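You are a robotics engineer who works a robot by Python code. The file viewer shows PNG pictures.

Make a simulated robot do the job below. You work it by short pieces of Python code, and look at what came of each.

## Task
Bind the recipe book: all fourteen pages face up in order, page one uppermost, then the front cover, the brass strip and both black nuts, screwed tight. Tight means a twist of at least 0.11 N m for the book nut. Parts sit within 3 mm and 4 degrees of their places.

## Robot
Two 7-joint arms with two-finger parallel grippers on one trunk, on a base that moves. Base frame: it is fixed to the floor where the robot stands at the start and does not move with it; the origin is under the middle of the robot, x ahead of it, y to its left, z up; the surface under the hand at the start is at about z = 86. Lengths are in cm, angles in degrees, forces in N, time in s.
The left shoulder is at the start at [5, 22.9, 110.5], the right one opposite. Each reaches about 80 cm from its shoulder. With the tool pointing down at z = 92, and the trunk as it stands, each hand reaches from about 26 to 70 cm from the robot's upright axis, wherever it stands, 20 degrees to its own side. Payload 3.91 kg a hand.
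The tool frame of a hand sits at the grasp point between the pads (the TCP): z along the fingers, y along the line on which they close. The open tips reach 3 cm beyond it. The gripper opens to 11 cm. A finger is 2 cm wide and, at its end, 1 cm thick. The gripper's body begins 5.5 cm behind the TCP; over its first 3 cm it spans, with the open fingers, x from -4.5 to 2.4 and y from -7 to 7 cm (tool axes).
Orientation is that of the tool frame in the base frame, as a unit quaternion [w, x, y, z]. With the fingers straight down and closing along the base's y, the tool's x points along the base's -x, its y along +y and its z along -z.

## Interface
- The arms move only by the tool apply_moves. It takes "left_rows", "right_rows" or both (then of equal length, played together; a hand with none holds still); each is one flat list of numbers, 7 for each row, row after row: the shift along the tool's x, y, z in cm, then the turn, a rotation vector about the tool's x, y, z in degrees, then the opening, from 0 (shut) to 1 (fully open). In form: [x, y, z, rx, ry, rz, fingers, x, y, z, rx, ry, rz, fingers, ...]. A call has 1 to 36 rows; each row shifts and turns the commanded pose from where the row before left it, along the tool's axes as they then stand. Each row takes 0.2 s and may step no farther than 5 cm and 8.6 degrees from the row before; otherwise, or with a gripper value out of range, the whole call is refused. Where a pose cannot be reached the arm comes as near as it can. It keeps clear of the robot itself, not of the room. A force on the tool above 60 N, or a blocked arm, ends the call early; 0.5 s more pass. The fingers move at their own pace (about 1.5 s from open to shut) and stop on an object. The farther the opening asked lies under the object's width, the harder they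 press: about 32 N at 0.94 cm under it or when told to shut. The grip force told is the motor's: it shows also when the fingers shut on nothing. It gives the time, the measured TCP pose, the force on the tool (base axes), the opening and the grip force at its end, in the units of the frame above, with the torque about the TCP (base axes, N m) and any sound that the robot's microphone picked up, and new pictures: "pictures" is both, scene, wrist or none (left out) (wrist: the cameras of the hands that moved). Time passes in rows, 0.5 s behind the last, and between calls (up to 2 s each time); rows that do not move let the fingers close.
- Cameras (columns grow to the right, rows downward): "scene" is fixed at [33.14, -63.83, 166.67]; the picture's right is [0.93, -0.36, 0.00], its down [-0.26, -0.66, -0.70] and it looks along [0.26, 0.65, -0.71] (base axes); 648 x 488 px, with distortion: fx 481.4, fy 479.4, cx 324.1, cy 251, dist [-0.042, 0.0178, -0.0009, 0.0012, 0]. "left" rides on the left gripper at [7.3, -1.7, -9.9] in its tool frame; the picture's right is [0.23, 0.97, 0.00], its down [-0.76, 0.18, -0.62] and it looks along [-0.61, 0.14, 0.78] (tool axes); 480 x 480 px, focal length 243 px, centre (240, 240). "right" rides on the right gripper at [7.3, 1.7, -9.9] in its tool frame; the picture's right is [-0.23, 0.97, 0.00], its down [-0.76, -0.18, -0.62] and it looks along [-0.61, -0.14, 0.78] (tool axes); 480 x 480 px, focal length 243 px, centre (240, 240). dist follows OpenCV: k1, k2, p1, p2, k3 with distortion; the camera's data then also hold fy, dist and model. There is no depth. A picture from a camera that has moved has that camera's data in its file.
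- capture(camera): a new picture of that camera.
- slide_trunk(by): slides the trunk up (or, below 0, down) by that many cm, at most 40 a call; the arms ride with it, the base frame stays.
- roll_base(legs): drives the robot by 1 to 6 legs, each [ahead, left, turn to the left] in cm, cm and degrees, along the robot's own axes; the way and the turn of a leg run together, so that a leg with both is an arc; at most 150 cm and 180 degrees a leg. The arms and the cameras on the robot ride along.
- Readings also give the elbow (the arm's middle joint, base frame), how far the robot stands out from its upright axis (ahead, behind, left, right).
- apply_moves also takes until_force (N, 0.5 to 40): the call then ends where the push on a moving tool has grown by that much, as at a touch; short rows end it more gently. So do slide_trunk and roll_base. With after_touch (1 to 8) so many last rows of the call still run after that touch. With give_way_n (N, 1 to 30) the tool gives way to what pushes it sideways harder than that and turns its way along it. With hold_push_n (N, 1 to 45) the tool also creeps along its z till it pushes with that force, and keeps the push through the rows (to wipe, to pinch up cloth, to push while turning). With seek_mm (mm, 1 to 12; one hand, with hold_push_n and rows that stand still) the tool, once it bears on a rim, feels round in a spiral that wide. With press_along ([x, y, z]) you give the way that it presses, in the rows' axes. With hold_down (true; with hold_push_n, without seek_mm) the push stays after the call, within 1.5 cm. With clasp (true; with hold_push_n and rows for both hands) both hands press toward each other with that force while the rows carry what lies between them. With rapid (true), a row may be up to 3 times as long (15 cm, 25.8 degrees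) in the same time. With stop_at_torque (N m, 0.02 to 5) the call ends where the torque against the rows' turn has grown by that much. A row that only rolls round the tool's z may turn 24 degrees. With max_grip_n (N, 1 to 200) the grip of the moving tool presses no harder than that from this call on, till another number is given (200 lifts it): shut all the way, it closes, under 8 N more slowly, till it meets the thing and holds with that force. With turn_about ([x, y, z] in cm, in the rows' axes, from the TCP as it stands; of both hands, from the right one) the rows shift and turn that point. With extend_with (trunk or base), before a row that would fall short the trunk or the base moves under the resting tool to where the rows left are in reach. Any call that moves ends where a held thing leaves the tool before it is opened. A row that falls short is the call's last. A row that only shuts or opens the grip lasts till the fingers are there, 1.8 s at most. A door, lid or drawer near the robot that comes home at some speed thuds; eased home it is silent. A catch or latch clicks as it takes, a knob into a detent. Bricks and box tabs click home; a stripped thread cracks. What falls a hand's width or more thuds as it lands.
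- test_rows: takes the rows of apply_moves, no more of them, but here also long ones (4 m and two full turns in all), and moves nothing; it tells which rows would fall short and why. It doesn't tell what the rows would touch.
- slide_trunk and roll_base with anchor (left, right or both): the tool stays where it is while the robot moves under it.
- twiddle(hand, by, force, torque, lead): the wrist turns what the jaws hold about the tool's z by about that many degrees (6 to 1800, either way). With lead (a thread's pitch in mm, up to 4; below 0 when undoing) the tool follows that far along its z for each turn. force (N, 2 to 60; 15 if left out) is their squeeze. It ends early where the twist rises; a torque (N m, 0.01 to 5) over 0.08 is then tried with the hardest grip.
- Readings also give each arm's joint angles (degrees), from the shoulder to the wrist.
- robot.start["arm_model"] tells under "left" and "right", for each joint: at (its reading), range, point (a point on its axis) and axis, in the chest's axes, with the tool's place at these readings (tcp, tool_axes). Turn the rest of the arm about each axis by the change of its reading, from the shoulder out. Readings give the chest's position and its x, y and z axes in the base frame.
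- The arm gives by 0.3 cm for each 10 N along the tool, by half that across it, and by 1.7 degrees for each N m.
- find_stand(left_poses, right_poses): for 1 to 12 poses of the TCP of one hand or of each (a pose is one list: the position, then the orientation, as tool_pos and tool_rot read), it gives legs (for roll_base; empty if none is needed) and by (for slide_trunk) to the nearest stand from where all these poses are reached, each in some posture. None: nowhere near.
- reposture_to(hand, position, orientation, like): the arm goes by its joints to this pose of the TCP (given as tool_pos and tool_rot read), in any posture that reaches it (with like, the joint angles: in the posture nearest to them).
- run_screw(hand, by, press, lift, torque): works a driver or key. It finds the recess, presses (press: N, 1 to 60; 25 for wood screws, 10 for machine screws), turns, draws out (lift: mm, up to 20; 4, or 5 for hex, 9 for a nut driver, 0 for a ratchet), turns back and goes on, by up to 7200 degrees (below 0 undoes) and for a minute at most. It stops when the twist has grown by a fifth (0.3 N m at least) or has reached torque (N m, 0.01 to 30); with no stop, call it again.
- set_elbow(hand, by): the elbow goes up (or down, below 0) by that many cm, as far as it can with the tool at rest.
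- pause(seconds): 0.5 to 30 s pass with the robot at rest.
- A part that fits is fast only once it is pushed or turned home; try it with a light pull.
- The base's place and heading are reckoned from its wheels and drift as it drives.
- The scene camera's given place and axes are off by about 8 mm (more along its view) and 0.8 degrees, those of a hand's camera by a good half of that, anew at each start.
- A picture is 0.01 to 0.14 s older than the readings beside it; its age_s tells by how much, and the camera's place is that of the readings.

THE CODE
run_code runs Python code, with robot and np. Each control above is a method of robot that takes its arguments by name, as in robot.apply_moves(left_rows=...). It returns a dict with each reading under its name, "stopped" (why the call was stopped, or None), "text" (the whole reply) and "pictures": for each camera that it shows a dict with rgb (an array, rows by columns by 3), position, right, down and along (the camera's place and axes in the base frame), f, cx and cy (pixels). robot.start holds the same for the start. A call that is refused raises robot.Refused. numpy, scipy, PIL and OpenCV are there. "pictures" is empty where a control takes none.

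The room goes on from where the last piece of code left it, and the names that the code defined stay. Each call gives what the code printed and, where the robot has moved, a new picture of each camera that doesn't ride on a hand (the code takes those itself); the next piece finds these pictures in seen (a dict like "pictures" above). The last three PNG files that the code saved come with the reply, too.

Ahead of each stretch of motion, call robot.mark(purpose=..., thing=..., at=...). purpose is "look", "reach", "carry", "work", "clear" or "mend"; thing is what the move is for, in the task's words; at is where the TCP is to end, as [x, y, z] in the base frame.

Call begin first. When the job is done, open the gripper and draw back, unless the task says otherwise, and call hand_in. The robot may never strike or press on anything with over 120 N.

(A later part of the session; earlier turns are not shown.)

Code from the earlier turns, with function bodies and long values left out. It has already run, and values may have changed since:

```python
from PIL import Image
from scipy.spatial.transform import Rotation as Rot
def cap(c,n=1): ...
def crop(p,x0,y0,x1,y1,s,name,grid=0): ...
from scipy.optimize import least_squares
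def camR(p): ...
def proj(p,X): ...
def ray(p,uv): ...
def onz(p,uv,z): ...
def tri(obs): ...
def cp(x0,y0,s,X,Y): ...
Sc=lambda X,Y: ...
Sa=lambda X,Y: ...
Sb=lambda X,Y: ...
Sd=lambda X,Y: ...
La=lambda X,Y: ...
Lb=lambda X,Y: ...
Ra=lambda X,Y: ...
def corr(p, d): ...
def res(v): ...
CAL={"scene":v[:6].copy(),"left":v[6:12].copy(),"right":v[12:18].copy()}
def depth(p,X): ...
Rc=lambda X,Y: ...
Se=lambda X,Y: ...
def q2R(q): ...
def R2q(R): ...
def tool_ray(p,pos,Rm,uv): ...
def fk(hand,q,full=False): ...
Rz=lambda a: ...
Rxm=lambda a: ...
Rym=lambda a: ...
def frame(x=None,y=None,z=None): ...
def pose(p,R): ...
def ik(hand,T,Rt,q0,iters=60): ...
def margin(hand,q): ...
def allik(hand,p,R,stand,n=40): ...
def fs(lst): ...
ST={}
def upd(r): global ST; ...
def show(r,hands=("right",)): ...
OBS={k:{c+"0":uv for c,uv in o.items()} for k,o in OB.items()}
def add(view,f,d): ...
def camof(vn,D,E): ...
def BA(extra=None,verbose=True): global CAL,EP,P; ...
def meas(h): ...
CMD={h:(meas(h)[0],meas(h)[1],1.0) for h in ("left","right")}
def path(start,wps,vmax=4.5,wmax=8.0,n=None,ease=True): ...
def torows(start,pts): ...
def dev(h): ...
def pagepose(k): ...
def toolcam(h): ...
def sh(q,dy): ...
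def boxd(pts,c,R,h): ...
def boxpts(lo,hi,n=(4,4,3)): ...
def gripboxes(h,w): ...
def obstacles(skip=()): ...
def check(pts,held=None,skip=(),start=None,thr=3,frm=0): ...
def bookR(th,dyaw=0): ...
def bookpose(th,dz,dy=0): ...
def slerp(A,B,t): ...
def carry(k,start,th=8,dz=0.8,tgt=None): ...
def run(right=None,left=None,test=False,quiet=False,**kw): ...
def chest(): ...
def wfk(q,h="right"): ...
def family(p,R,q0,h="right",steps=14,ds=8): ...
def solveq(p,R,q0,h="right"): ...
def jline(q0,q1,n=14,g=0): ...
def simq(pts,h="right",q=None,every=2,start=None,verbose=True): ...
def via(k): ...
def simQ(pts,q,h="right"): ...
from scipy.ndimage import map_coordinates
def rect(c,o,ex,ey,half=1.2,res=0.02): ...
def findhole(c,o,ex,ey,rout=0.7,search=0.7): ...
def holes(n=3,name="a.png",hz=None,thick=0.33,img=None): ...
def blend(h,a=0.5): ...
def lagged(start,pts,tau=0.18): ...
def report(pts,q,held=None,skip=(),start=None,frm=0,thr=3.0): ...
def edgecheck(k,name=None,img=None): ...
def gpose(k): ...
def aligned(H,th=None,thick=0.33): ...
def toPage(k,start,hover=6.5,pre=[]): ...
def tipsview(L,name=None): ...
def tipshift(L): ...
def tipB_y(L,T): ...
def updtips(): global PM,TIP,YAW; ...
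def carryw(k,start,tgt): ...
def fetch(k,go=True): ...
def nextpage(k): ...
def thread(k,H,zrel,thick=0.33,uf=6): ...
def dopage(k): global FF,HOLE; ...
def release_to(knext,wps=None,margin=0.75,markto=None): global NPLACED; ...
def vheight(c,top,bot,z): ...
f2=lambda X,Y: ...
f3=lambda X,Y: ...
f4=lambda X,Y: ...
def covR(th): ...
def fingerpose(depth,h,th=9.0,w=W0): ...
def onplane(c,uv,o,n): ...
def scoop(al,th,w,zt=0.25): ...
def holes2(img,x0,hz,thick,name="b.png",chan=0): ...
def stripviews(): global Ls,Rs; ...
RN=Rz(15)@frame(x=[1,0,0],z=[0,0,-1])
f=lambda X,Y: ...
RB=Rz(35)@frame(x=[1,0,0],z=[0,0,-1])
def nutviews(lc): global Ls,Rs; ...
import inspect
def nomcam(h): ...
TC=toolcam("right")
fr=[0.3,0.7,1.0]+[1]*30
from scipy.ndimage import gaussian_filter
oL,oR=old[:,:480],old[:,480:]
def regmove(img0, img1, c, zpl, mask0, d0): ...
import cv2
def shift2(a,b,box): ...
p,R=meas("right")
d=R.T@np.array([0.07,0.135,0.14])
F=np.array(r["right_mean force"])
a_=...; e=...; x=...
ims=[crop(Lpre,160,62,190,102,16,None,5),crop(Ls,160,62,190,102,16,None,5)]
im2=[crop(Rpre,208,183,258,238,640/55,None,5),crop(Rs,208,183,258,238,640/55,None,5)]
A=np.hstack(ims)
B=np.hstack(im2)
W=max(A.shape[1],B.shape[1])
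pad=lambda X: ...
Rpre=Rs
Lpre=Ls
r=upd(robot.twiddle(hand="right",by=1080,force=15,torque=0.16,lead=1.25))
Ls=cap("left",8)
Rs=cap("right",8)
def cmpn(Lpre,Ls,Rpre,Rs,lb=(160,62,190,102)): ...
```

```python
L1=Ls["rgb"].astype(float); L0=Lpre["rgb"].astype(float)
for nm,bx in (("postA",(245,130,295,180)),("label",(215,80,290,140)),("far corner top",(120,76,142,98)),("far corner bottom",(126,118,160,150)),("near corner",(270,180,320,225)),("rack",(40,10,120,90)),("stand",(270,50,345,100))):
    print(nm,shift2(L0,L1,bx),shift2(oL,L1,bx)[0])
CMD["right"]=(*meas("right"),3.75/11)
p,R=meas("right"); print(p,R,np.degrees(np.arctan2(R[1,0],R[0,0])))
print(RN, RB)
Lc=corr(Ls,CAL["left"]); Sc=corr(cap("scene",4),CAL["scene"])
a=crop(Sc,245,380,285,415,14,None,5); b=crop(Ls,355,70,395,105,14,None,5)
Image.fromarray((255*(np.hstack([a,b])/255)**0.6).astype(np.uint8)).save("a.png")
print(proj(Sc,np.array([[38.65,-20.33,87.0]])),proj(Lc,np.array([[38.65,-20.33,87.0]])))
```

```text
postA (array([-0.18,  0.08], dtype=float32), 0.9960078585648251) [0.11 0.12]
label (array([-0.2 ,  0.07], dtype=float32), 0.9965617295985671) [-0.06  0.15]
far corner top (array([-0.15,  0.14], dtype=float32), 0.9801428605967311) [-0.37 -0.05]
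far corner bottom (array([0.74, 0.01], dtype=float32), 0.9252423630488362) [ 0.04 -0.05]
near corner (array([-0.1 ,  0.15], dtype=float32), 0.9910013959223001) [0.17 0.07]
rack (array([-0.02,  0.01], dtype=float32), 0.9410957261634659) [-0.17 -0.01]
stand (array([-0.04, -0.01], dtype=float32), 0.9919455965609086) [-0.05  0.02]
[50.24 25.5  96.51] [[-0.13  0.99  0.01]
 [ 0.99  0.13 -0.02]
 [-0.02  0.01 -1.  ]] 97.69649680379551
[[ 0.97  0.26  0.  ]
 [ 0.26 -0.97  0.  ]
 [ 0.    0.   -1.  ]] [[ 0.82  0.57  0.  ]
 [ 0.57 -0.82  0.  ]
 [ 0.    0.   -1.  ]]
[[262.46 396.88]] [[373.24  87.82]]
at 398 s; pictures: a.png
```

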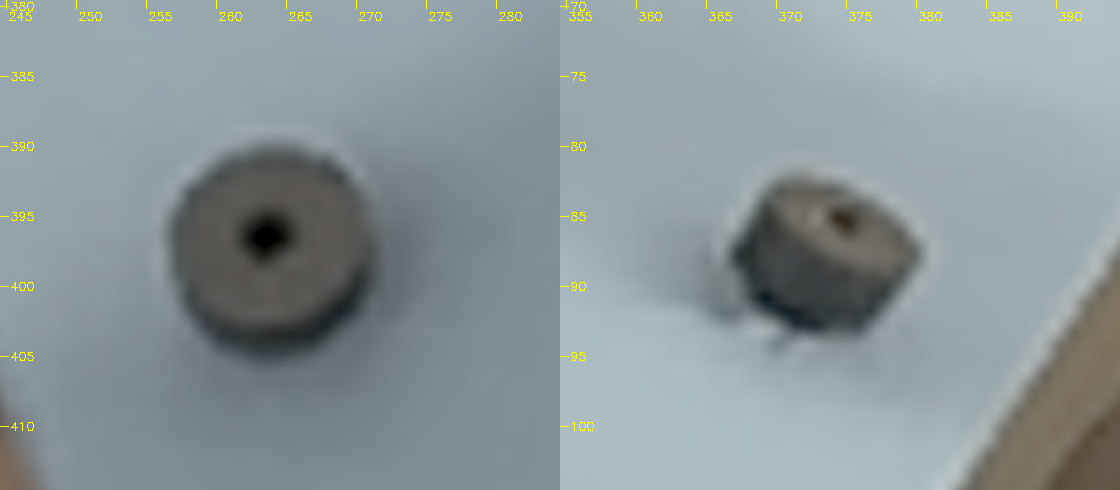

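```python
p,R=meas("right"); CMD["right"]=(p,R,3.75/11)
print(onz(Sc,(263.5,396.5),87.0))
N1=np.array([38.72,-20.33])
wps=[((p[0],p[1],99.6),R,4.0/11,1.0,0.45),((49.5,21,101.0),slerp(R,RN,0.12),4.2/11,1.5),((43.5,-4,100.5),slerp(R,RN,0.65),4.5/11,2),((N1[0],N1[1],96),RN,4.5/11,0)]
pts=path(CMD["right"],wps)
q=report(pts,ST["right_joint angles"]); simq(pts,every=3)
run(right=pts,test=True);
for a in pts[:6]: print(a[0])
```

```text
[ 38.84 -20.33  87.  ]
14 {}
    [  51.   28. -100.   86. -116.   48.   -2.] [  75.  125.  -77.  144. -102.   94.   52.] [ 3. 11.  7.  9.  4.  9. 10.] J6min 48.0 2.92
   0 [  73.   28.  -82.   86. -106.   90.   -2.] 0.0 [ 51.  -4. 118.]
   3 [  74.   40.  -79.  103. -103.   94.   16.] 0.0 [ 52. -10. 119.]
   6 [  67.   65.  -77.  129. -102.   91.   40.] 0.0 [ 50. -24. 120.]
   9 [  59.   95.  -80.  144. -106.   76.   51.] 0.56 [ 41. -36. 126.]
   12 [  51.  123.  -97.  144. -115.   51.   52.] 1.97 [ 29. -40. 135.]
   13 [  51.  125. -100.  144. -116.   48.   52.] 1.28 [ 28. -40. 136.]
   max step 11 min margin [ 95.  22.  47.   0.  48.  21. 120.] min|J6| 48
14 rows: right hand would fall short: row 10, 11, 12 (row 10: joint 4 at its end (1 is at the shoulder); short by 0.7 cm and 1.0 degrees; the last pose is in reach with the trunk moved by -25.0 cm; with extend_with the robot looks for a place from which the rows are in reach)
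[50.24 25.5  97.17]
[50.21 25.34 98.97]
[ 49.82  22.96 100.39]
[ 49.02  19.01 100.95]
[ 47.98  14.68 100.87]
[ 46.94  10.34 100.79]
at 398 s; pictures: scene
```

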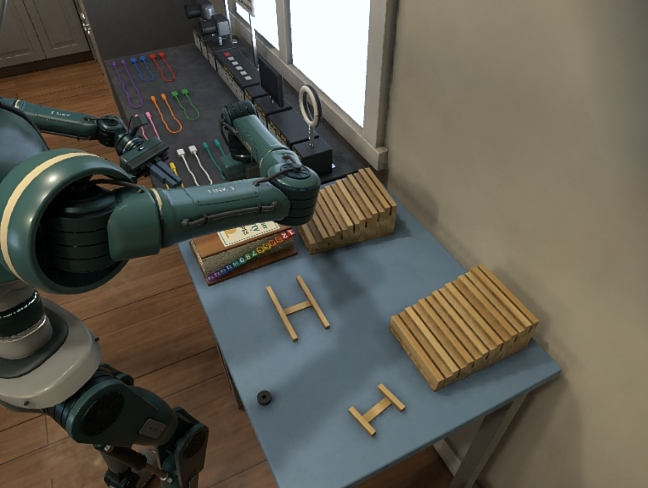

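```python
c,B=chest()
sh=c+B@np.array([5,-22.9,0]); print("shoulder",sh)
N1=np.array([38.75,-20.33])
q0=np.array([55,100,-85,138,-110,70,50.])
for xy,z in ((N1,89.3),(N1,91),(N1,92),(N1,93),(N1,94),(N1+[2,0],93),(N1+[3,0],94),(N1+[4,1],95),((47,-12),97),((47,-4),99),((48,-8),98)):
    p_=np.r_[xy,z]; q1,e=ik("right",B.T@(p_-c),B.T@RN,q0); print(p_,q1.round(),round(e,2),np.linalg.norm(p_+[0,0,19]-sh).round(1))
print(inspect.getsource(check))
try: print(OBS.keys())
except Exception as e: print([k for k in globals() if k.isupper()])
```

```text
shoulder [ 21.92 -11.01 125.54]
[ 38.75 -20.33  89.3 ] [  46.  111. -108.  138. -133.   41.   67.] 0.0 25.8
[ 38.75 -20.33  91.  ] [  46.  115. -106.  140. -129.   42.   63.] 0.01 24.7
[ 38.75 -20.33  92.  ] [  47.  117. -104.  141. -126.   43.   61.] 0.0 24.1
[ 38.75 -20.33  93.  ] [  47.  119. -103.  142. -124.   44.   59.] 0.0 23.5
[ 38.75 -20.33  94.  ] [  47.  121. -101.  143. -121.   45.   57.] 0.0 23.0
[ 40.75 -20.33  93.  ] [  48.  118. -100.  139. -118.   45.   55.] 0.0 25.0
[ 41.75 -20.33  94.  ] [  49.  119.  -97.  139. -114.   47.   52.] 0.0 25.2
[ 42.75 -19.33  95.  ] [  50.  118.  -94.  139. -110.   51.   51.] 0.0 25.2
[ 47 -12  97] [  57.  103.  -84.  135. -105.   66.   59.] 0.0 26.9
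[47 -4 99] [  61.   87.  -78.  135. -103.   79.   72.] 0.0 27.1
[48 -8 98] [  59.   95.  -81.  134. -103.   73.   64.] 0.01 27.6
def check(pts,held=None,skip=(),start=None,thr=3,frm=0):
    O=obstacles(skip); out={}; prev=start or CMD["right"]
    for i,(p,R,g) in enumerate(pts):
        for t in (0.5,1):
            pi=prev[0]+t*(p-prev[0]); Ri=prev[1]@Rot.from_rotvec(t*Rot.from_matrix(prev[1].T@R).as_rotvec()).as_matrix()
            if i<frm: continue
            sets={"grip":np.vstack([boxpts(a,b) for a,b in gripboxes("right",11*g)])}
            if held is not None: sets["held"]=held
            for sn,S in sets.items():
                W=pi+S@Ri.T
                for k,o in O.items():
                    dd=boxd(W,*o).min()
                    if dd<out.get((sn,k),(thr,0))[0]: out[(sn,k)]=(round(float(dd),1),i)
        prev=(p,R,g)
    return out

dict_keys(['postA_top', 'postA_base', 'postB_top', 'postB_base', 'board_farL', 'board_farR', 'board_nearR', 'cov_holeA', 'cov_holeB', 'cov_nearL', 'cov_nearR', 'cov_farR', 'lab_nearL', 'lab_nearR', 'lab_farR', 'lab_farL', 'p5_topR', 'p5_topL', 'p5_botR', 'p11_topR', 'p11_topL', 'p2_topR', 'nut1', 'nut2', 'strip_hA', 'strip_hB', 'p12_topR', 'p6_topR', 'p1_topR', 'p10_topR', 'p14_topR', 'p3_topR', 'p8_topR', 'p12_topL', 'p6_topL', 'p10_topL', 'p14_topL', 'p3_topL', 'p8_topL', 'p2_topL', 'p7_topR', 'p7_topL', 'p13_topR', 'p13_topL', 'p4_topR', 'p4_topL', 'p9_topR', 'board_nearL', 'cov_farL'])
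at 398 s; pictures: none, as the robot has not moved
```

```python
p,R=meas("right"); CMD["right"]=(p,R,3.75/11)
wps=[((p[0],p[1],99.6),R,4.0/11,1.0,0.45),((50,21,100.6),slerp(R,RN,0.12),4.2/11,1.5),((47,-6,98.3),slerp(R,RN,0.7),4.4/11,2),((42,-18,94.6),slerp(R,RN,0.97),4.5/11,1.2),((N1[0],N1[1],92.4),RN,4.5/11,0,0.7)]
pts=path(CMD["right"],wps)
q=report(pts,ST["right_joint angles"]); 
t=run(right=pts,test=True)
if "fall short" not in t["text"]:
    robot.mark(purpose="reach",thing="second black nut",at=[float(N1[0]),float(N1[1]),89.3])
    r=run(right=pts)
    Rs=cap("right",6); Rc=corr(Rs,CAL["right"]); uv=proj(Rc,np.array([[N1[0],N1[1],87.0]]))[0]; print(uv)
    a=crop(Rs,int(uv[0])-45,int(uv[1])-45,int(uv[0])+45,int(uv[1])+45,10,None,5)
    Image.fromarray((255*(a/255)**0.6).astype(np.uint8)).save("a.png")
    Image.fromarray(Rs["rgb"].astype(np.uint8)).save("b.png")
```

```text
15 {}
    [  48.   28. -104.   86. -125.   44.   -2.] [  75.  118.  -77.  142. -103.   93.   60.] [ 3. 10.  6.  8.  6.  8.  9.] J6min 44.0 0.0
15 rows: every row is in reach
t=401.5 stop=None | right p=[38.37, -20.25, 92.44] w=4.45 gf=0.1 F=[0.0, -0.3, -0.3] T=[0.03, 0.0, 0.02] q=[49.3, 118.3, -106.2, 141.7, -126.1, 44.2, 59.7] el=[31.42, -39.33, 133.75]
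   dev [('right', (array([-0.38,  0.08,  0.04]), array([ 0.16, -0.33,  0.06])))] chest z 125.65
    ['stops so far: 1']
[232.29 186.73]
at 402 s; pictures: scene, a.png, b.png
```

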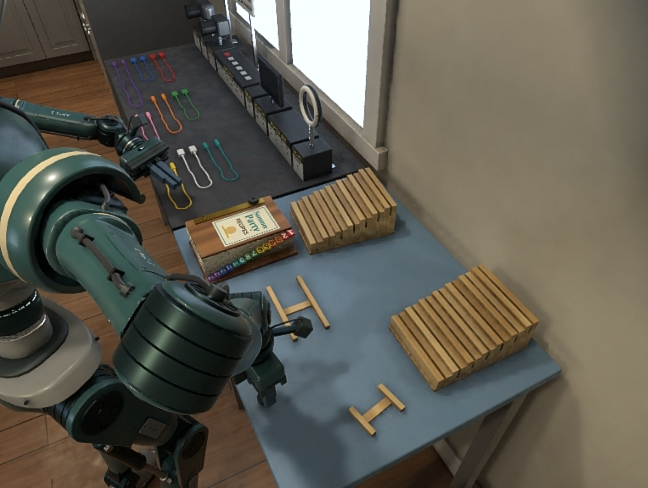

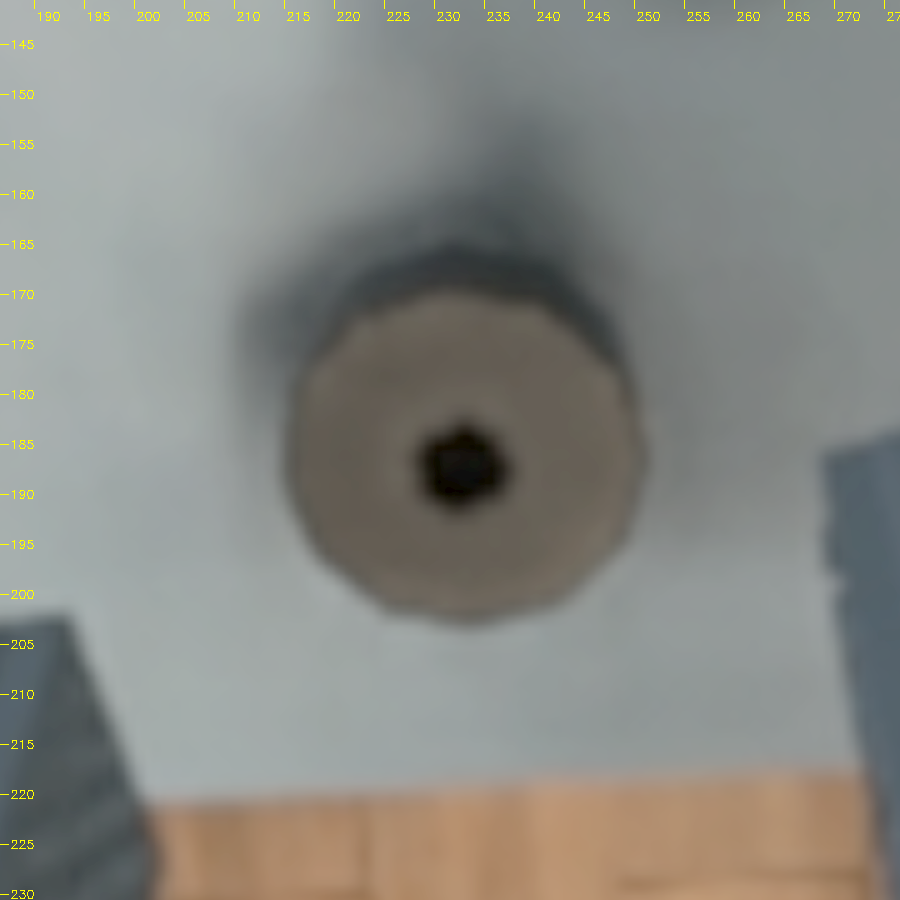

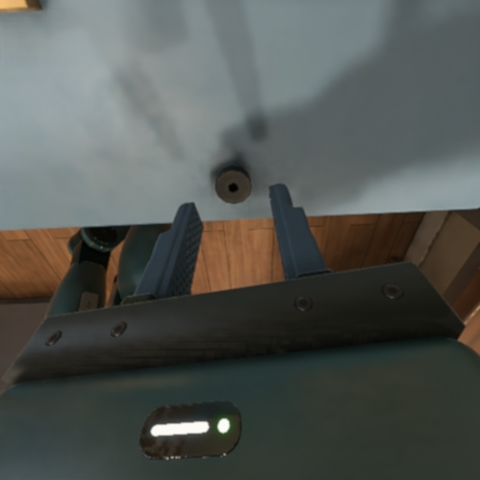

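```python
r=upd(robot.pause(seconds=0.5)) if False else None
p,R=meas("right")
AX=onz(TC,(233.6,216.2),2.2); print("axis",AX)
n=onz(TC,(232.7,187.3),p[2]-87.0); print("nut tool",n,"offset",n-AX,"world",onz(Rc,(232.7,187.3),87.0), p+R@(n-np.r_[AX[:2],0]))
# rim fit
g=Rs["rgb"].astype(float); ch=g[:,:,2]-g[:,:,0]
an=np.radians(np.arange(0,360,2)); rs=np.arange(0.9,1.6,0.005); rad=[]
for a in an:
    P=n+np.outer(rs,[np.cos(a),np.sin(a),0]); uv=proj(TC,P); v=map_coordinates(g.mean(2),[uv[:,1],uv[:,0]],order=3)
    d=np.abs(np.gradient(gaussian_filter(v,6))); rad.append(rs[np.argmax(d)])
rad=np.array(rad); ok=(np.abs(((np.degrees(an)+180)%360)-180)>75)
def mod(x):
    X=rad*np.cos(an)-x[0];Y=rad*np.sin(an)-x[1];th=np.arctan2(Y,X);r_=np.hypot(X,Y); ph=(th-x[3]+np.pi/12)%(np.pi/6)-np.pi/12
    return (r_*np.cos(ph)-x[2])[ok]
best=min((least_squares(mod,[0,0,1.25,np.radians(a)],loss="soft_l1",f_scale=0.01) for a in range(0,30,5)),key=lambda s:s.cost)
print(best.x[:3],np.degrees(best.x[3])%30,np.abs(best.fun).mean())
print(Rs["position"],Rs.get("age_s"), cap("right")["position"])
```

```text
axis [0.02 0.12 2.2 ]
nut tool [0.33 0.05 5.44] offset [ 0.31 -0.07  3.24] world [ 38.71 -20.36  87.  ] [ 38.68 -20.09  87.  ]
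[0.01 0.02 1.26] 25.284304443205944 0.0076624933976841576
[ 46.03 -20.15 102.48] 0.098 [ 46.03 -20.15 102.48]
at 402 s; pictures: none, as the robot has not moved
```

```python
p0,R0,g0=CMD["right"]
pg=p0+R0@np.array([0.32,-0.05,0])+np.array([0,0,-3.15]); Rg=R0@Rot.from_rotvec([0,0,np.radians(-4.7)]).as_matrix()
pts=path(CMD["right"],[(np.r_[pg[:2],pg[2]+1.3],Rg,3.9/11,0.6,0.35),(pg,Rg,3.6/11,0,0.25)])
pts+=[(pg,Rg,0.0)]
for a in pts: print(a[0],round(a[2]*11,1))
r=run(right=pts)
Rs=cap("right",6)
a=crop(Rs,190,170,280,260,10,None,5); Image.fromarray((255*(a/255)**0.6).astype(np.uint8)).save("a.png")
```

```text
[ 38.8  -20.31  92.12] 4.4
[ 38.93 -20.25  91.31] 4.1
[ 39.03 -20.21  90.36] 3.9
[ 39.05 -20.2   89.54] 3.7
[ 39.05 -20.2   89.25] 3.6
[ 39.05 -20.2   89.25] 0.0
t=403.8 stop=None | right p=[38.93, -20.2, 89.51] w=2.42 gf=32.1 F=[0.7, 0.5, 0.1] T=[0.0, 0.0, 0.0] q=[49.1, 111.7, -110.1, 137.2, -131.9, 42.1, 61.0] el=[34.18, -38.59, 131.73]
   dev [('right', (array([-0.12, -0.  ,  0.26]), array([ 0.04, -0.23, -0.25])))] chest z 125.65
    ['stops so far: 1']
at 404 s; pictures: scene, a.png
```

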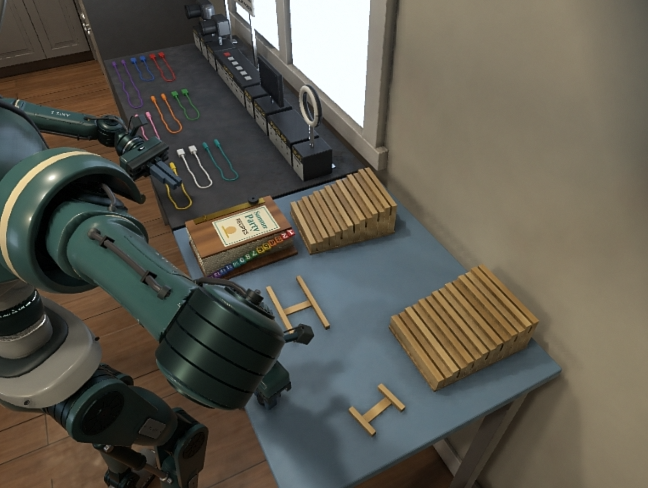

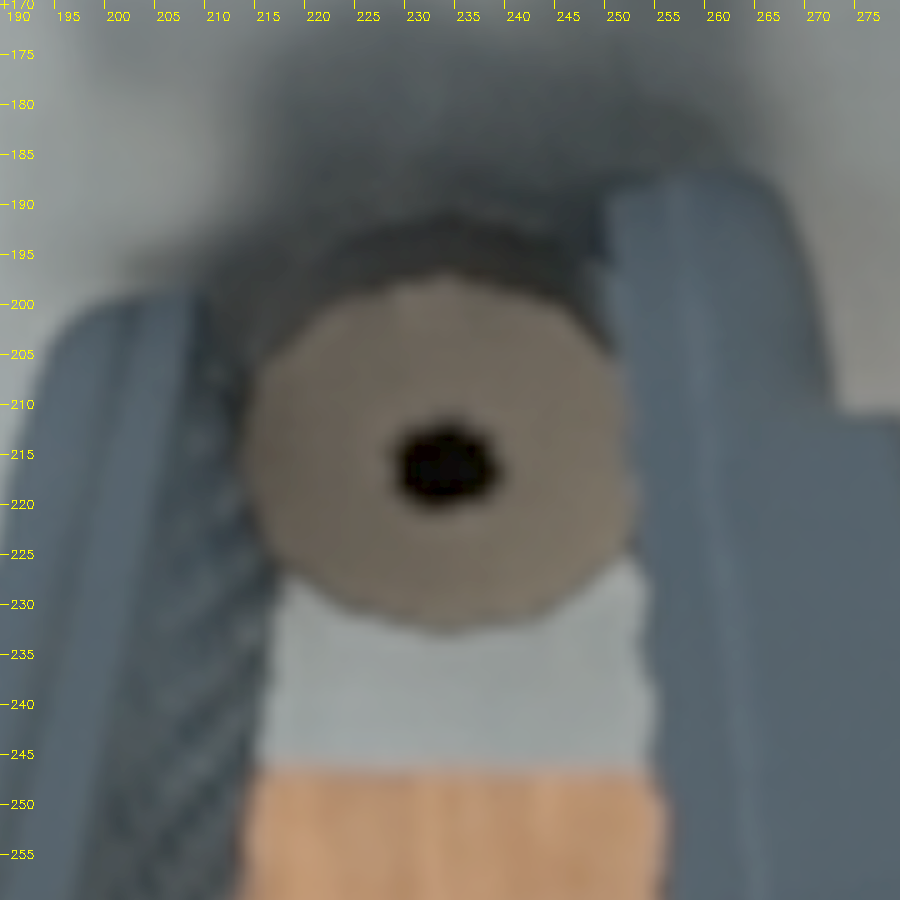

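```python
pl,Rl=meas("left")
Lp=pl+np.vstack([boxpts(a,b) for a,b in gripboxes("left",0.5)])@Rl.T
from scipy.spatial import cKDTree
kd=cKDTree(Lp); PA=np.array([38.32,24.31])
for az in (-25,0,35,60,80,100):
    Rr=Rz(az-35)@RB; W=np.r_[PA,96.5]+np.vstack([boxpts(a,b) for a,b in gripboxes("right",4)])@Rr.T
    print(az,kd.query(W)[0].min().round(1))
p0,R0,g0=CMD["right"]
wps=[((p0[0]+0.2,p0[1],91.8),R0,0,0.8,0.5),((42.5,-17,95),slerp(R0,RB,0.1),0,1.2),((45.5,-5,99),slerp(R0,RB,0.35),0,2),((40.5,17,100.8),slerp(R0,RB,0.9),0,1.5),((PA[0],PA[1],100.2),RB,0,0,0.8)]
pts=path(CMD["right"],wps)
q=report(pts,ST["right_joint angles"]); t=run(right=pts,test=True)
if "fall short" not in t["text"]:
    robot.mark(purpose="carry",thing="black nut to the near post",at=[float(PA[0]),float(PA[1]),97.0])
    r=run(right=pts)
    nutviews((262,148))
```

```text
-25 5.8
0 4.9
35 5.1
60 4.9
80 6.1
100 6.3
Traceback (most recent call last):
  File "code113", line 12, in <module>
    q=report(pts,ST["right_joint angles"]); t=run(right=pts,test=True)
  File "code39", line 22, in report
    Q,E=simQ(pts,q); ck=check(pts,held,skip=skip,start=start,thr=thr,frm=frm); c2=check(lagged(start,pts),held,skip=skip,start=start,thr=thr,frm=frm+1)
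                        ~~~~~^^^^^^^^^^^^^^^^^^^^^^^^^^^^^^^^^^^^^^^^^^^^^^^^
  File "code23", line 25, in check
    O=obstacles(skip); out={}; prev=start or CMD["right"]
  File "code23", line 18, in obstacles
    for k in "AB": O["post"+k]=((P[f"post{k}_top"]+P[f"post{k}_base"])/2,np.eye(3),np.array([.3,.3,3.68]))
                                 ~^^^^^^^^^^^^^^^^
IndexError: only integers, slices (`:`), ellipsis (`...`), numpy.newaxis (`None`) and integer or boolean arrays are valid indices
at 404 s; pictures: none, as the robot has not moved
```

```python
P={"postA_top":np.array([38.42,24.31,94.28]),"postA_base":np.array([38.42,24.31,86.9]),"postB_top":np.array([50.41,25.48,94.28]),"postB_base":np.array([50.41,25.48,86.9])}
try: q=report(pts,ST["right_joint angles"])
except Exception as e: print("report:",repr(e)); simq(pts,every=4)
for a in pts: print(a[0])
t=run(right=pts,test=True)
if "fall short" not in t["text"]:
    robot.mark(purpose="carry",thing="black nut to the near post",at=[float(PA[0]),float(PA[1]),97.0])
    r=run(right=pts)
    nutviews((262,148))
```

```text
14 {('grip', 'table'): (0.5, 0)}
    [  49.   26. -110.  107. -132.   42.   52.] [  69.  115.  -76.  141. -105.   97.   82.] [ 3. 10.  9.  6.  9.  8.  5.] J6min 42.0 0.0
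[ 39.1  -20.2   89.99]
[ 39.78 -19.66  92.1 ]
[ 41.98 -17.22  94.52]
[ 43.38 -13.46  96.18]
[44.36 -9.33 97.53]
[44.76 -5.13 98.59]
[44.47 -0.86 99.29]
[43.57  3.48 99.69]
[ 42.58   7.83 100.05]
[ 41.59  12.16 100.39]
[ 40.6   16.23 100.55]
[ 39.59  19.99 100.51]
[ 38.66  23.18 100.29]
[ 38.32  24.31 100.2 ]
14 rows: every row is in reach
t=407.0 stop=None | right p=[38.25, 24.34, 100.43] w=2.42 gf=32.1 F=[-0.5, 0.3, -0.3] T=[0.0, 0.0, 0.0] q=[70.5, 25.6, -79.1, 107.1, -106.2, 97.3, 82.7] el=[50.37, -2.84, 116.13]
   dev [('right', (array([-0.07,  0.03,  0.23]), array([-0.11, -0.03, -0.2 ])))] chest z 125.57
    ['stops so far: 1']
at 407 s; pictures: scene, a.png
```

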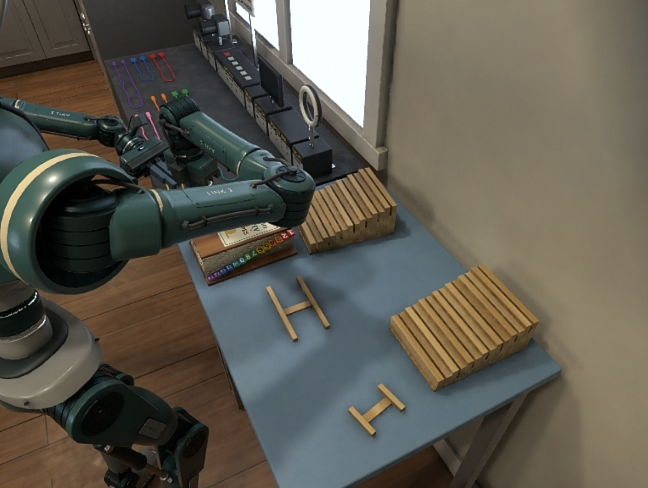

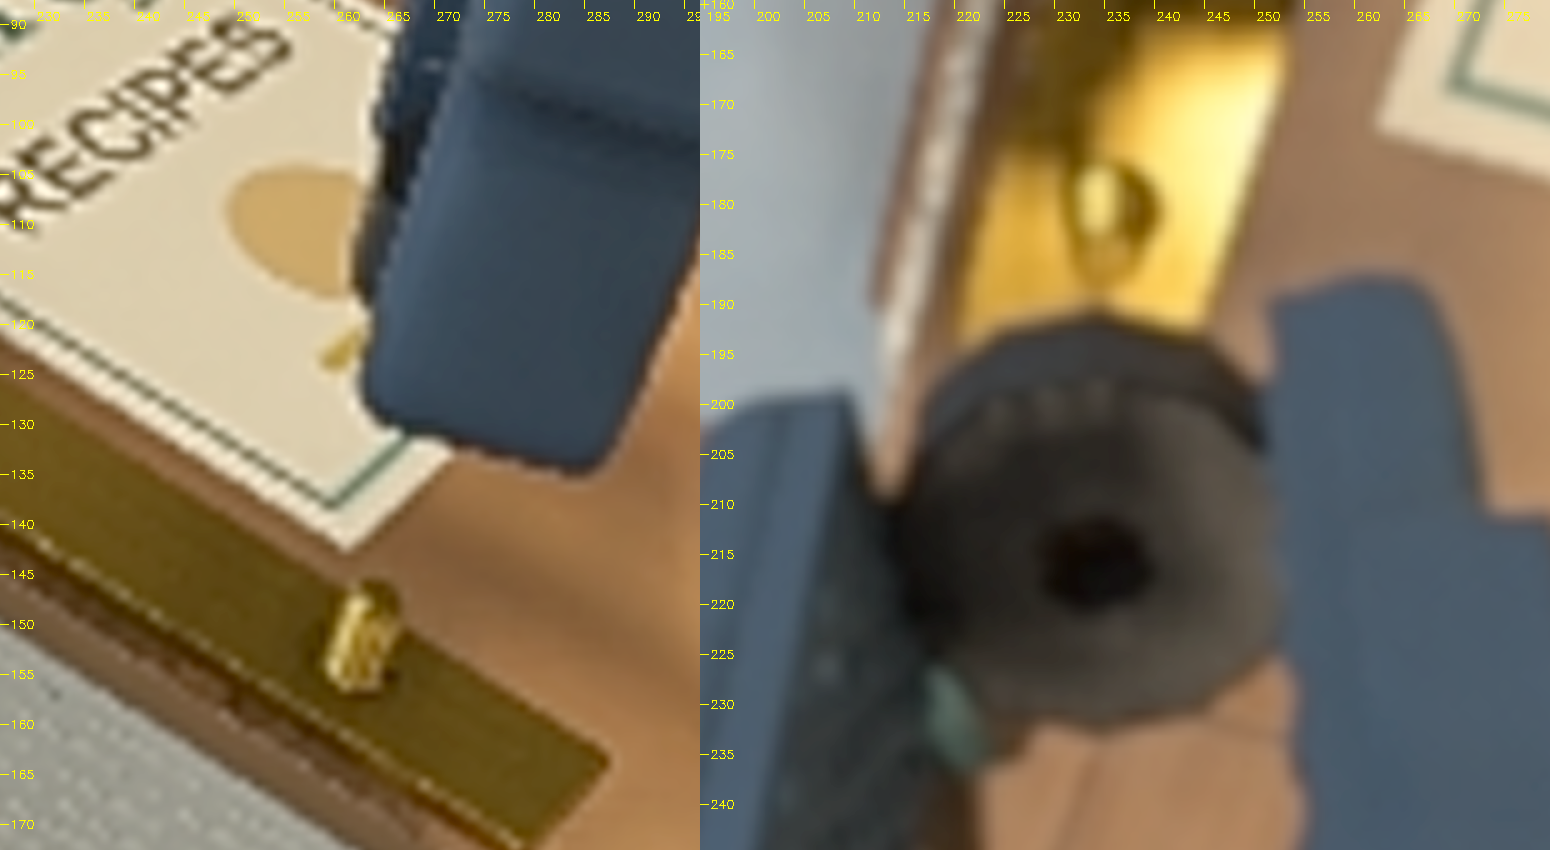

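```python
def reg6(img0,img1,c,zpl,mask0,d0):
    g0=gaussian_filter(img0.mean(2),0.8); g1=gaussian_filter(img1.mean(2),0.8)
    g0=g0-gaussian_filter(g0,5); g1=g1-gaussian_filter(g1,5)
    vs,us=np.nonzero(mask0); Pp=np.array([onz(c,(u,v),zpl) for u,v in zip(us,vs)]); a=g0[vs,us]
    def res(x):
        Q=(Pp-x[:3])@Rot.from_rotvec(x[4:7]).as_matrix()
        uv=proj(c,Q); return map_coordinates(g1,[uv[:,1],uv[:,0]],order=1,mode="nearest")*x[3]-a
    s=least_squares(res,np.r_[d0,1,0,0,0],loss="soft_l1",f_scale=5,x_scale=[1,1,1,1,.05,.05,.05]); return s.x,np.abs(s.fun).mean(),np.abs(a).mean()
m=np.zeros((480,480),np.uint8); cv2.fillPoly(m,[np.array([[262,156],[378,188],[345,240],[318,245],[298,195],[262,175]])],1)
x,e,a_=reg6(oR,Rpre["rgb"].astype(float),TC,100.25-93.05,m>0,np.array([0.1,-0.15,3.3]))
print("hover->seated at B",x[:3],np.degrees(x[4:]),e,a_)
Rr=Rot.from_rotvec(x[4:7]).as_matrix()
for zt in (2.2,):
    nt=onz(TC,(233.8,216.3),zt); print("nut top in hover frame",x[:3]+Rr@nt)
print("tip B in hover frame",onz(TC,(232.0,185.7),5.97),"hole",onz(TC,(232.2,180.6),6.95))
p,R=meas("right")
for z in (100.2,100.43):
    print(z,"tip A",onz(TC,(234.7,185.3),z-94.28),"hole",onz(TC,(235.7,180.3),z-93.3))
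print("nut",onz(TC,(234.0,216.0),2.23))
oRp=dict(Rs); oRp["rgb"]=oR
a=np.hstack([crop(oRp,212,165,255,200,18,None,5),crop(Rs,212,165,255,200,18,None,5)]); Image.fromarray(a.astype(np.uint8)).save("a.png")
Image.fromarray(np.hstack([Ls["rgb"],Rs["rgb"]]).astype(np.uint8)).resize((1600,800),Image.LANCZOS).save("b.png")
```

```text
hover->seated at B [ 0.07 -0.24  3.44] [-0.5  -0.19  0.34] 4.728701005283682 16.740456429256675
nut top in hover frame [ 0.07 -0.09  5.64]
tip B in hover frame [ 0.21 -0.04  5.97] hole [ 0.16 -0.07  6.95]
100.2 tip A [0.22 0.16 5.92] hole [0.14 0.19 6.9 ]
100.43 tip A [0.12 0.13 6.15] hole [0.04 0.16 7.13]
nut [0.01 0.14 2.23]
at 407 s; pictures: a.png, b.png
```

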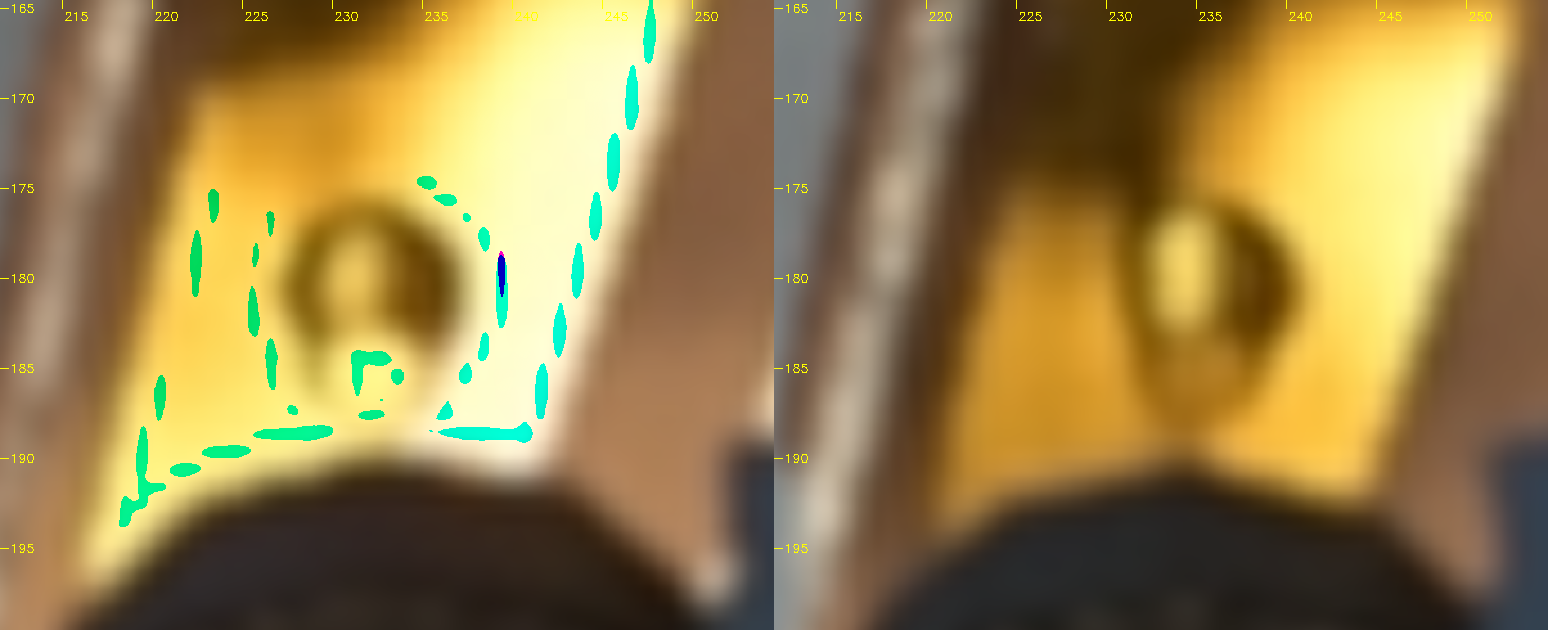

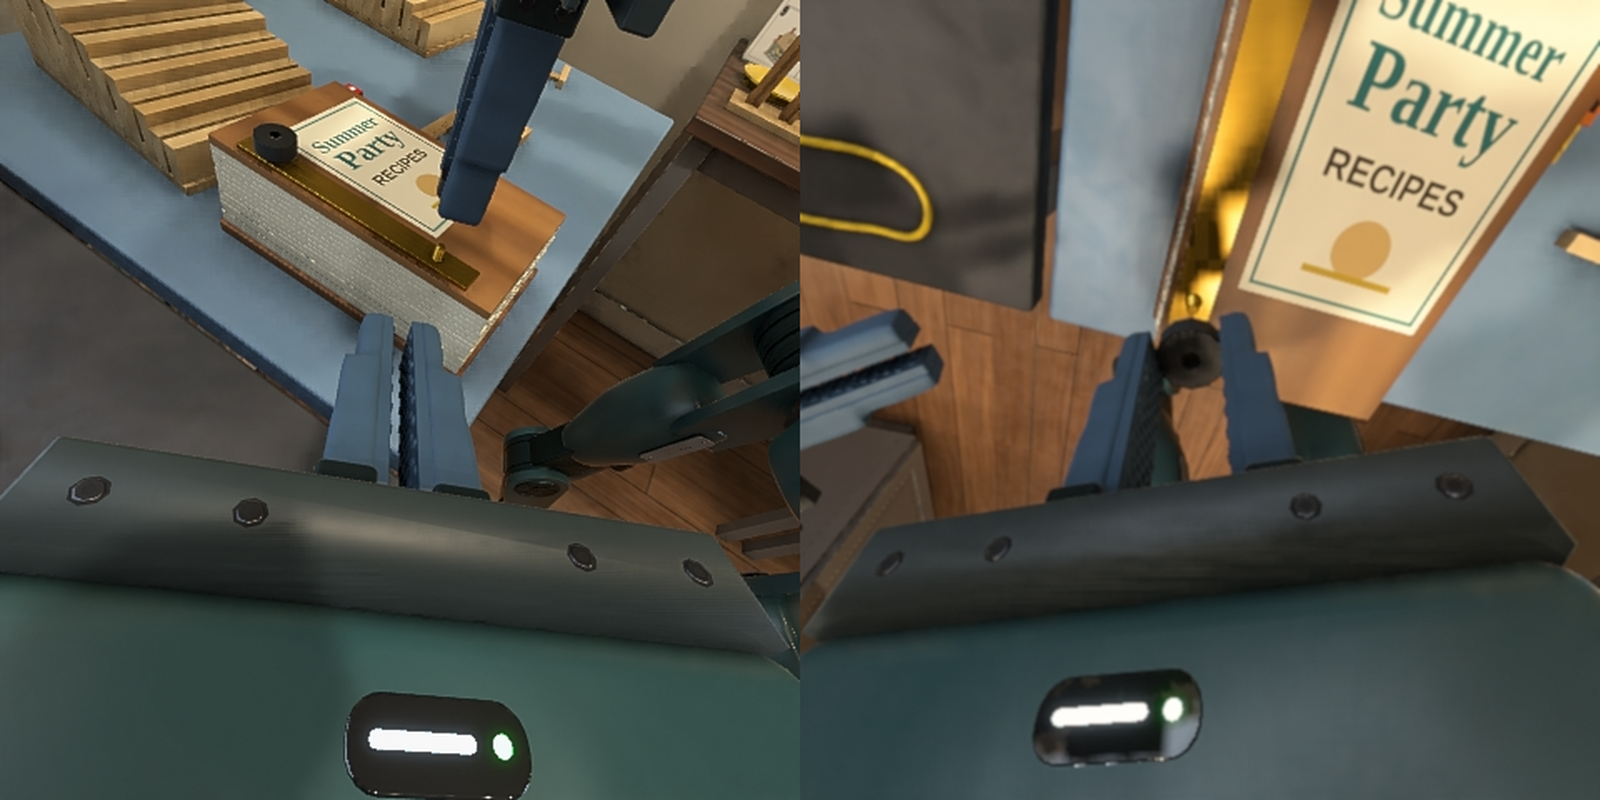

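```python
Rhov=Rs
p0,R0,g0=CMD["right"]
xy=p0[:2]+(R0@np.array([0.02,-0.035,0]))[:2]
zs=[99.85,99.3,98.75,98.3,97.95,97.7]+list(np.arange(97.55,96.5,-0.12))
pts=[(np.r_[p0[:2]+(xy-p0[:2])*fr[i],z],R0,0.0) for i,z in enumerate(zs)]
r=run(right=pts,until_force=5)
nutviews((262,148))
```

```text
t=410.0 stop=stopped in row 12 (right hand): the force on the tool changed by as much as was asked; the commanded pose now lies on the row's line, as far along as the tool got | right p=[38.4, 24.37, 97.37] w=2.36 gf=31.8 F=[0.6, -0.9, 0.5] T=[0.0, 0.03, -0.02] q=[67.7, 25.7, -81.3, 105.7, -109.6, 94.2, 81.6] el=[50.0, -3.39, 115.15]
   dev [('right', (array([0., 0., 0.]), array([0., 0., 0.])))] chest z 125.57
    ['stops so far: 1', "stopped in row 12 (right hand): the force on the tool changed by as much as was asked; the commanded pose now lies on the row's line, as far along as the tool got"]
at 410 s; pictures: scene, a.png
```

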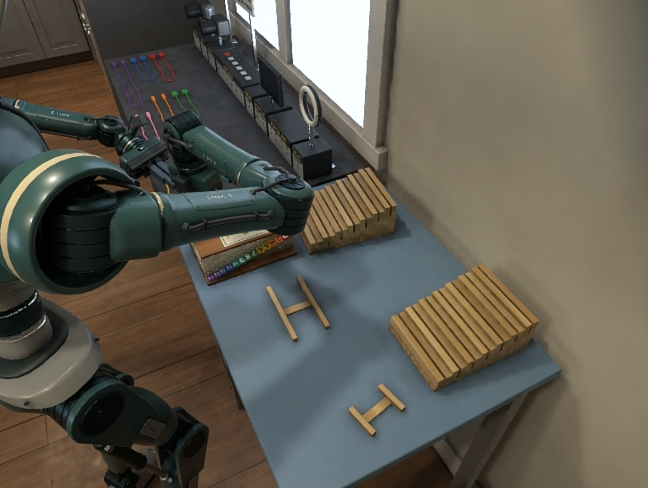

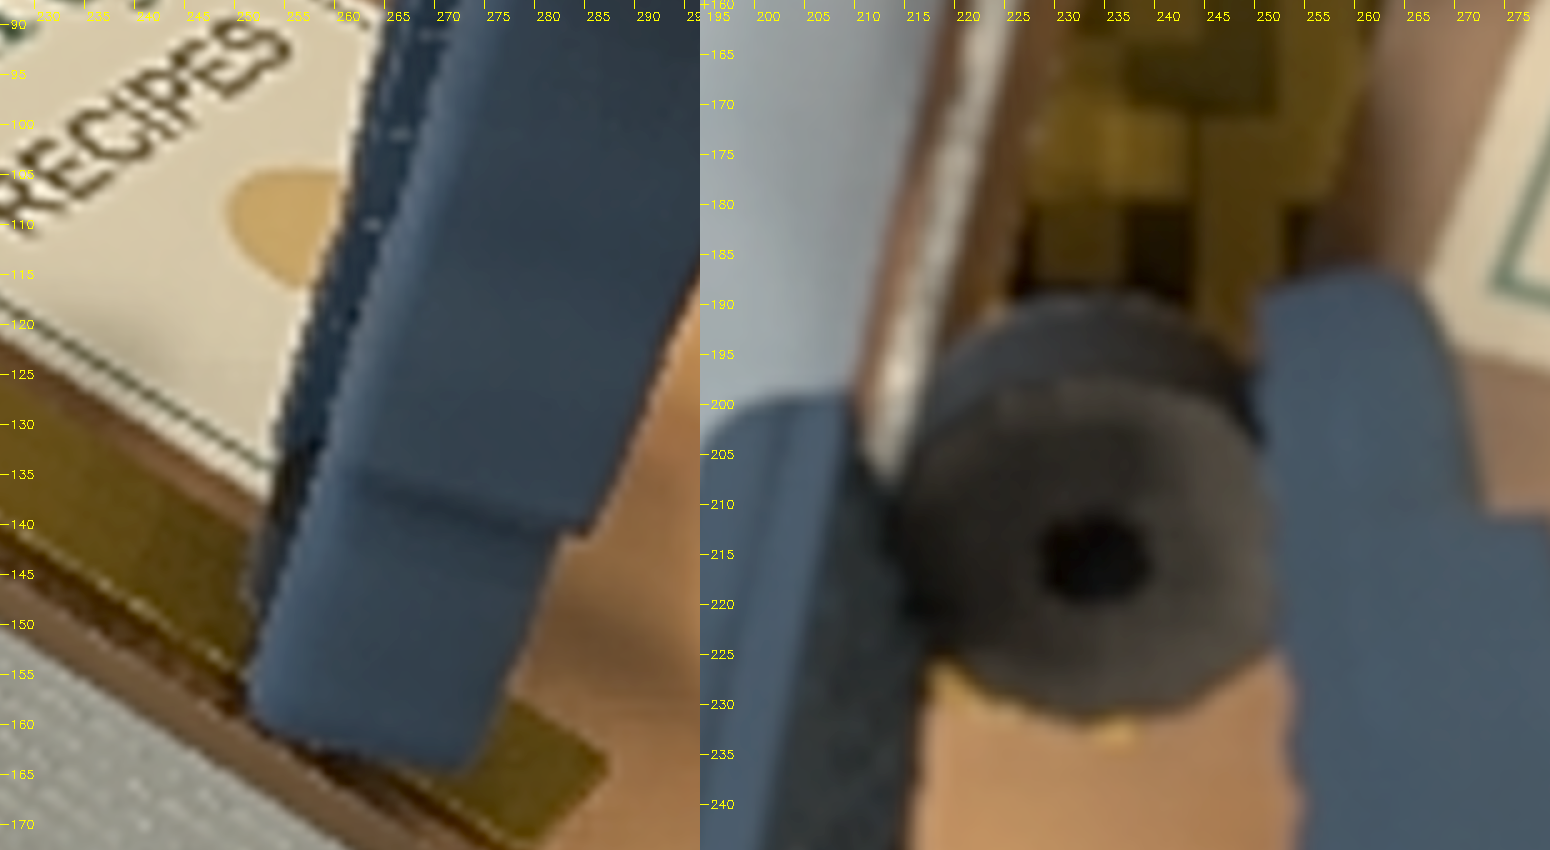

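```python
Ls=cap("left",8); Rs=cap("right",8)
m=np.zeros((480,480),np.uint8); cv2.fillPoly(m,[np.array([[335,10],[465,20],[375,205],[285,185],[266,172]])],1)
x,e,a_=reg6(Rhov["rgb"].astype(float),Rs["rgb"].astype(float),TC,100.3-93.05,m>0,np.array([0.02,-0.03,3.0]))
print("hoverA->now",x[:3],np.degrees(x[4:]),e,a_)
print(regmove(Rhov["rgb"].astype(float),Rs["rgb"].astype(float),TC,100.3-93.05,m>0,np.array([0.02,-0.03,3.0])))
# hover B -> hover A
m=np.zeros((480,480),np.uint8); cv2.fillPoly(m,[np.array([[300,192],[362,205],[340,240],[312,250],[300,215]])],1)
d0=RB.T@np.array([38.25-50.29,24.34-25.28,-0.05])
best=min((regmove(oR,Rhov["rgb"].astype(float),TC,100.25-93.05,m>0,d0+np.array([a,b,0])) for a in(-.2,0,.2) for b in (-.2,0,.2)),key=lambda t:t[1]); print("hoverB->hoverA",best,d0)
Lc=corr(Ls,CAL["left"]); p,R=meas("right")
for z in (97.5,97.37,97.1):
    print(z,[proj(Lc,(np.r_[38.33,24.33,z]+R@np.array(q))[None])[0].round(1) for q in ((1,-2.2,3),(-1,-2.2,3),(1,-1.2,3))])
print("postA",proj(Lc,np.array([[38.33,24.33,94.28],[38.33,24.33,93.3]])),"postB",proj(Lc,np.array([[50.29,25.47,94.28],[50.29,25.47,93.3]])))
a=crop(Ls,240,125,295,175,16,None,5); Image.fromarray((255*(a/255)**0.55).astype(np.uint8)).save("a.png")
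```

```text
hoverA->now [0.06 0.01 3.11] [-0.01  0.   -0.04] 3.068134033179958 16.070823483768123
(array([ 0.06,  0.01,  3.11,  0.97, -0.  ]), np.float64(3.068488763248066), np.float64(16.070823483768123))
hoverB->hoverA (array([-10.25,  -6.  ,  -0.14,   0.84,   0.01]), np.float64(9.139669153784368), np.float64(16.261554988353947)) [-10.4   -6.14   0.05]
97.5 [array([251.2, 161.4]), array([272.9, 166.2]), array([251.8, 153.8])]
97.37 [array([250.8, 162.6]), array([272.4, 167.3]), array([251.4, 154.9])]
97.1 [array([250.1, 164.8]), array([271.5, 169.5]), array([250.7, 157.2])]
postA [[262.12 149.33]
 [259.27 157.41]] postB [[163.85  86.89]
 [164.42  96.53]]
at 410 s; pictures: a.png
```

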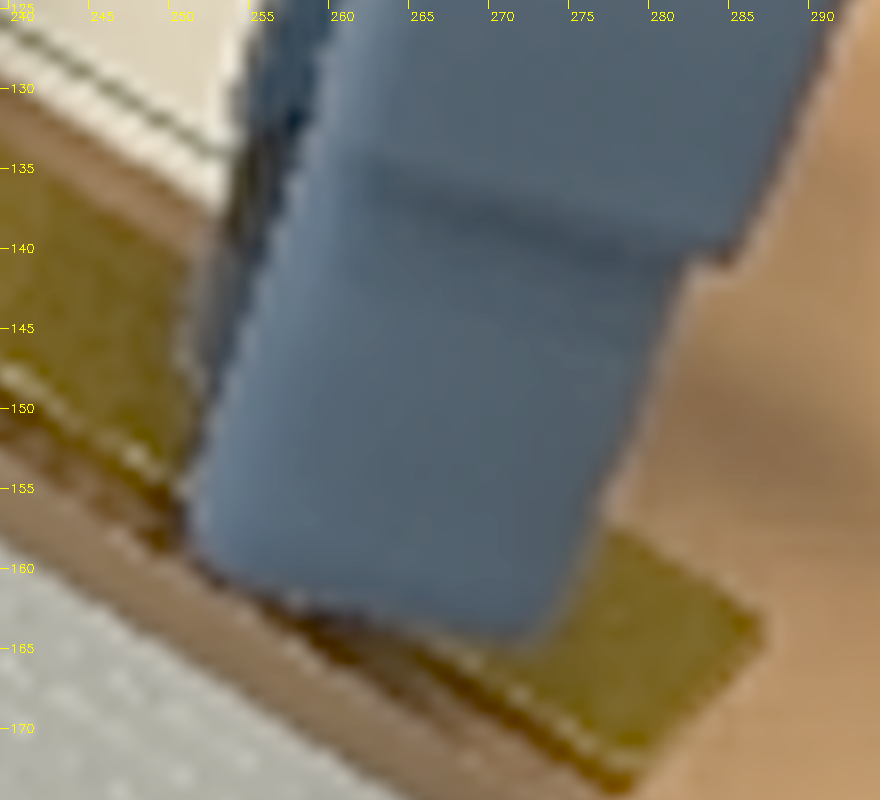

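```python
robot.mark(purpose="work",thing="black nut on the near post",at=[38.35,24.35,97.1])
Rpre=Rs; Lpre=Ls
r=upd(robot.apply_moves(right_rows=[0,0,0,0,0,0,0]*8,hold_push_n=7))
CMD["right"]=(*meas("right"),0.0); show(r); print(r.get("right_mean force"), [l for l in r["text"].split("\n") if "went" in l or "stop" in l])
Ls=cap("left",8); Rs=cap("right",8)
m=np.zeros((480,480),np.uint8); cv2.fillPoly(m,[np.array([[345,10],[470,20],[395,215],[290,195],[272,188]])],1)
print(regmove(Rpre["rgb"].astype(float),Rs["rgb"].astype(float),TC,97.3-93.05,m>0,np.array([0,0,0.1])))
cmpn(Lpre,Ls,Rpre,Rs,(245,130,275,170))
```

```text
t=411.7 stop=None | right p=[38.41, 24.38, 97.35] w=2.32 gf=32.1 F=[0.0, -0.7, 6.0] T=[-0.05, -0.02, -0.01] q=[67.6, 25.7, -81.3, 105.6, -109.7, 94.1, 81.5] el=[50.0, -3.39, 115.15]
[-0.08, -1.38, 6.1] ['stops so far: 1']
(array([ 0.01, -0.  ,  0.02,  1.05,  0.  ]), np.float64(0.5785615013595622), np.float64(15.635110470615482))
at 412 s; pictures: scene, a.png, b.png
```

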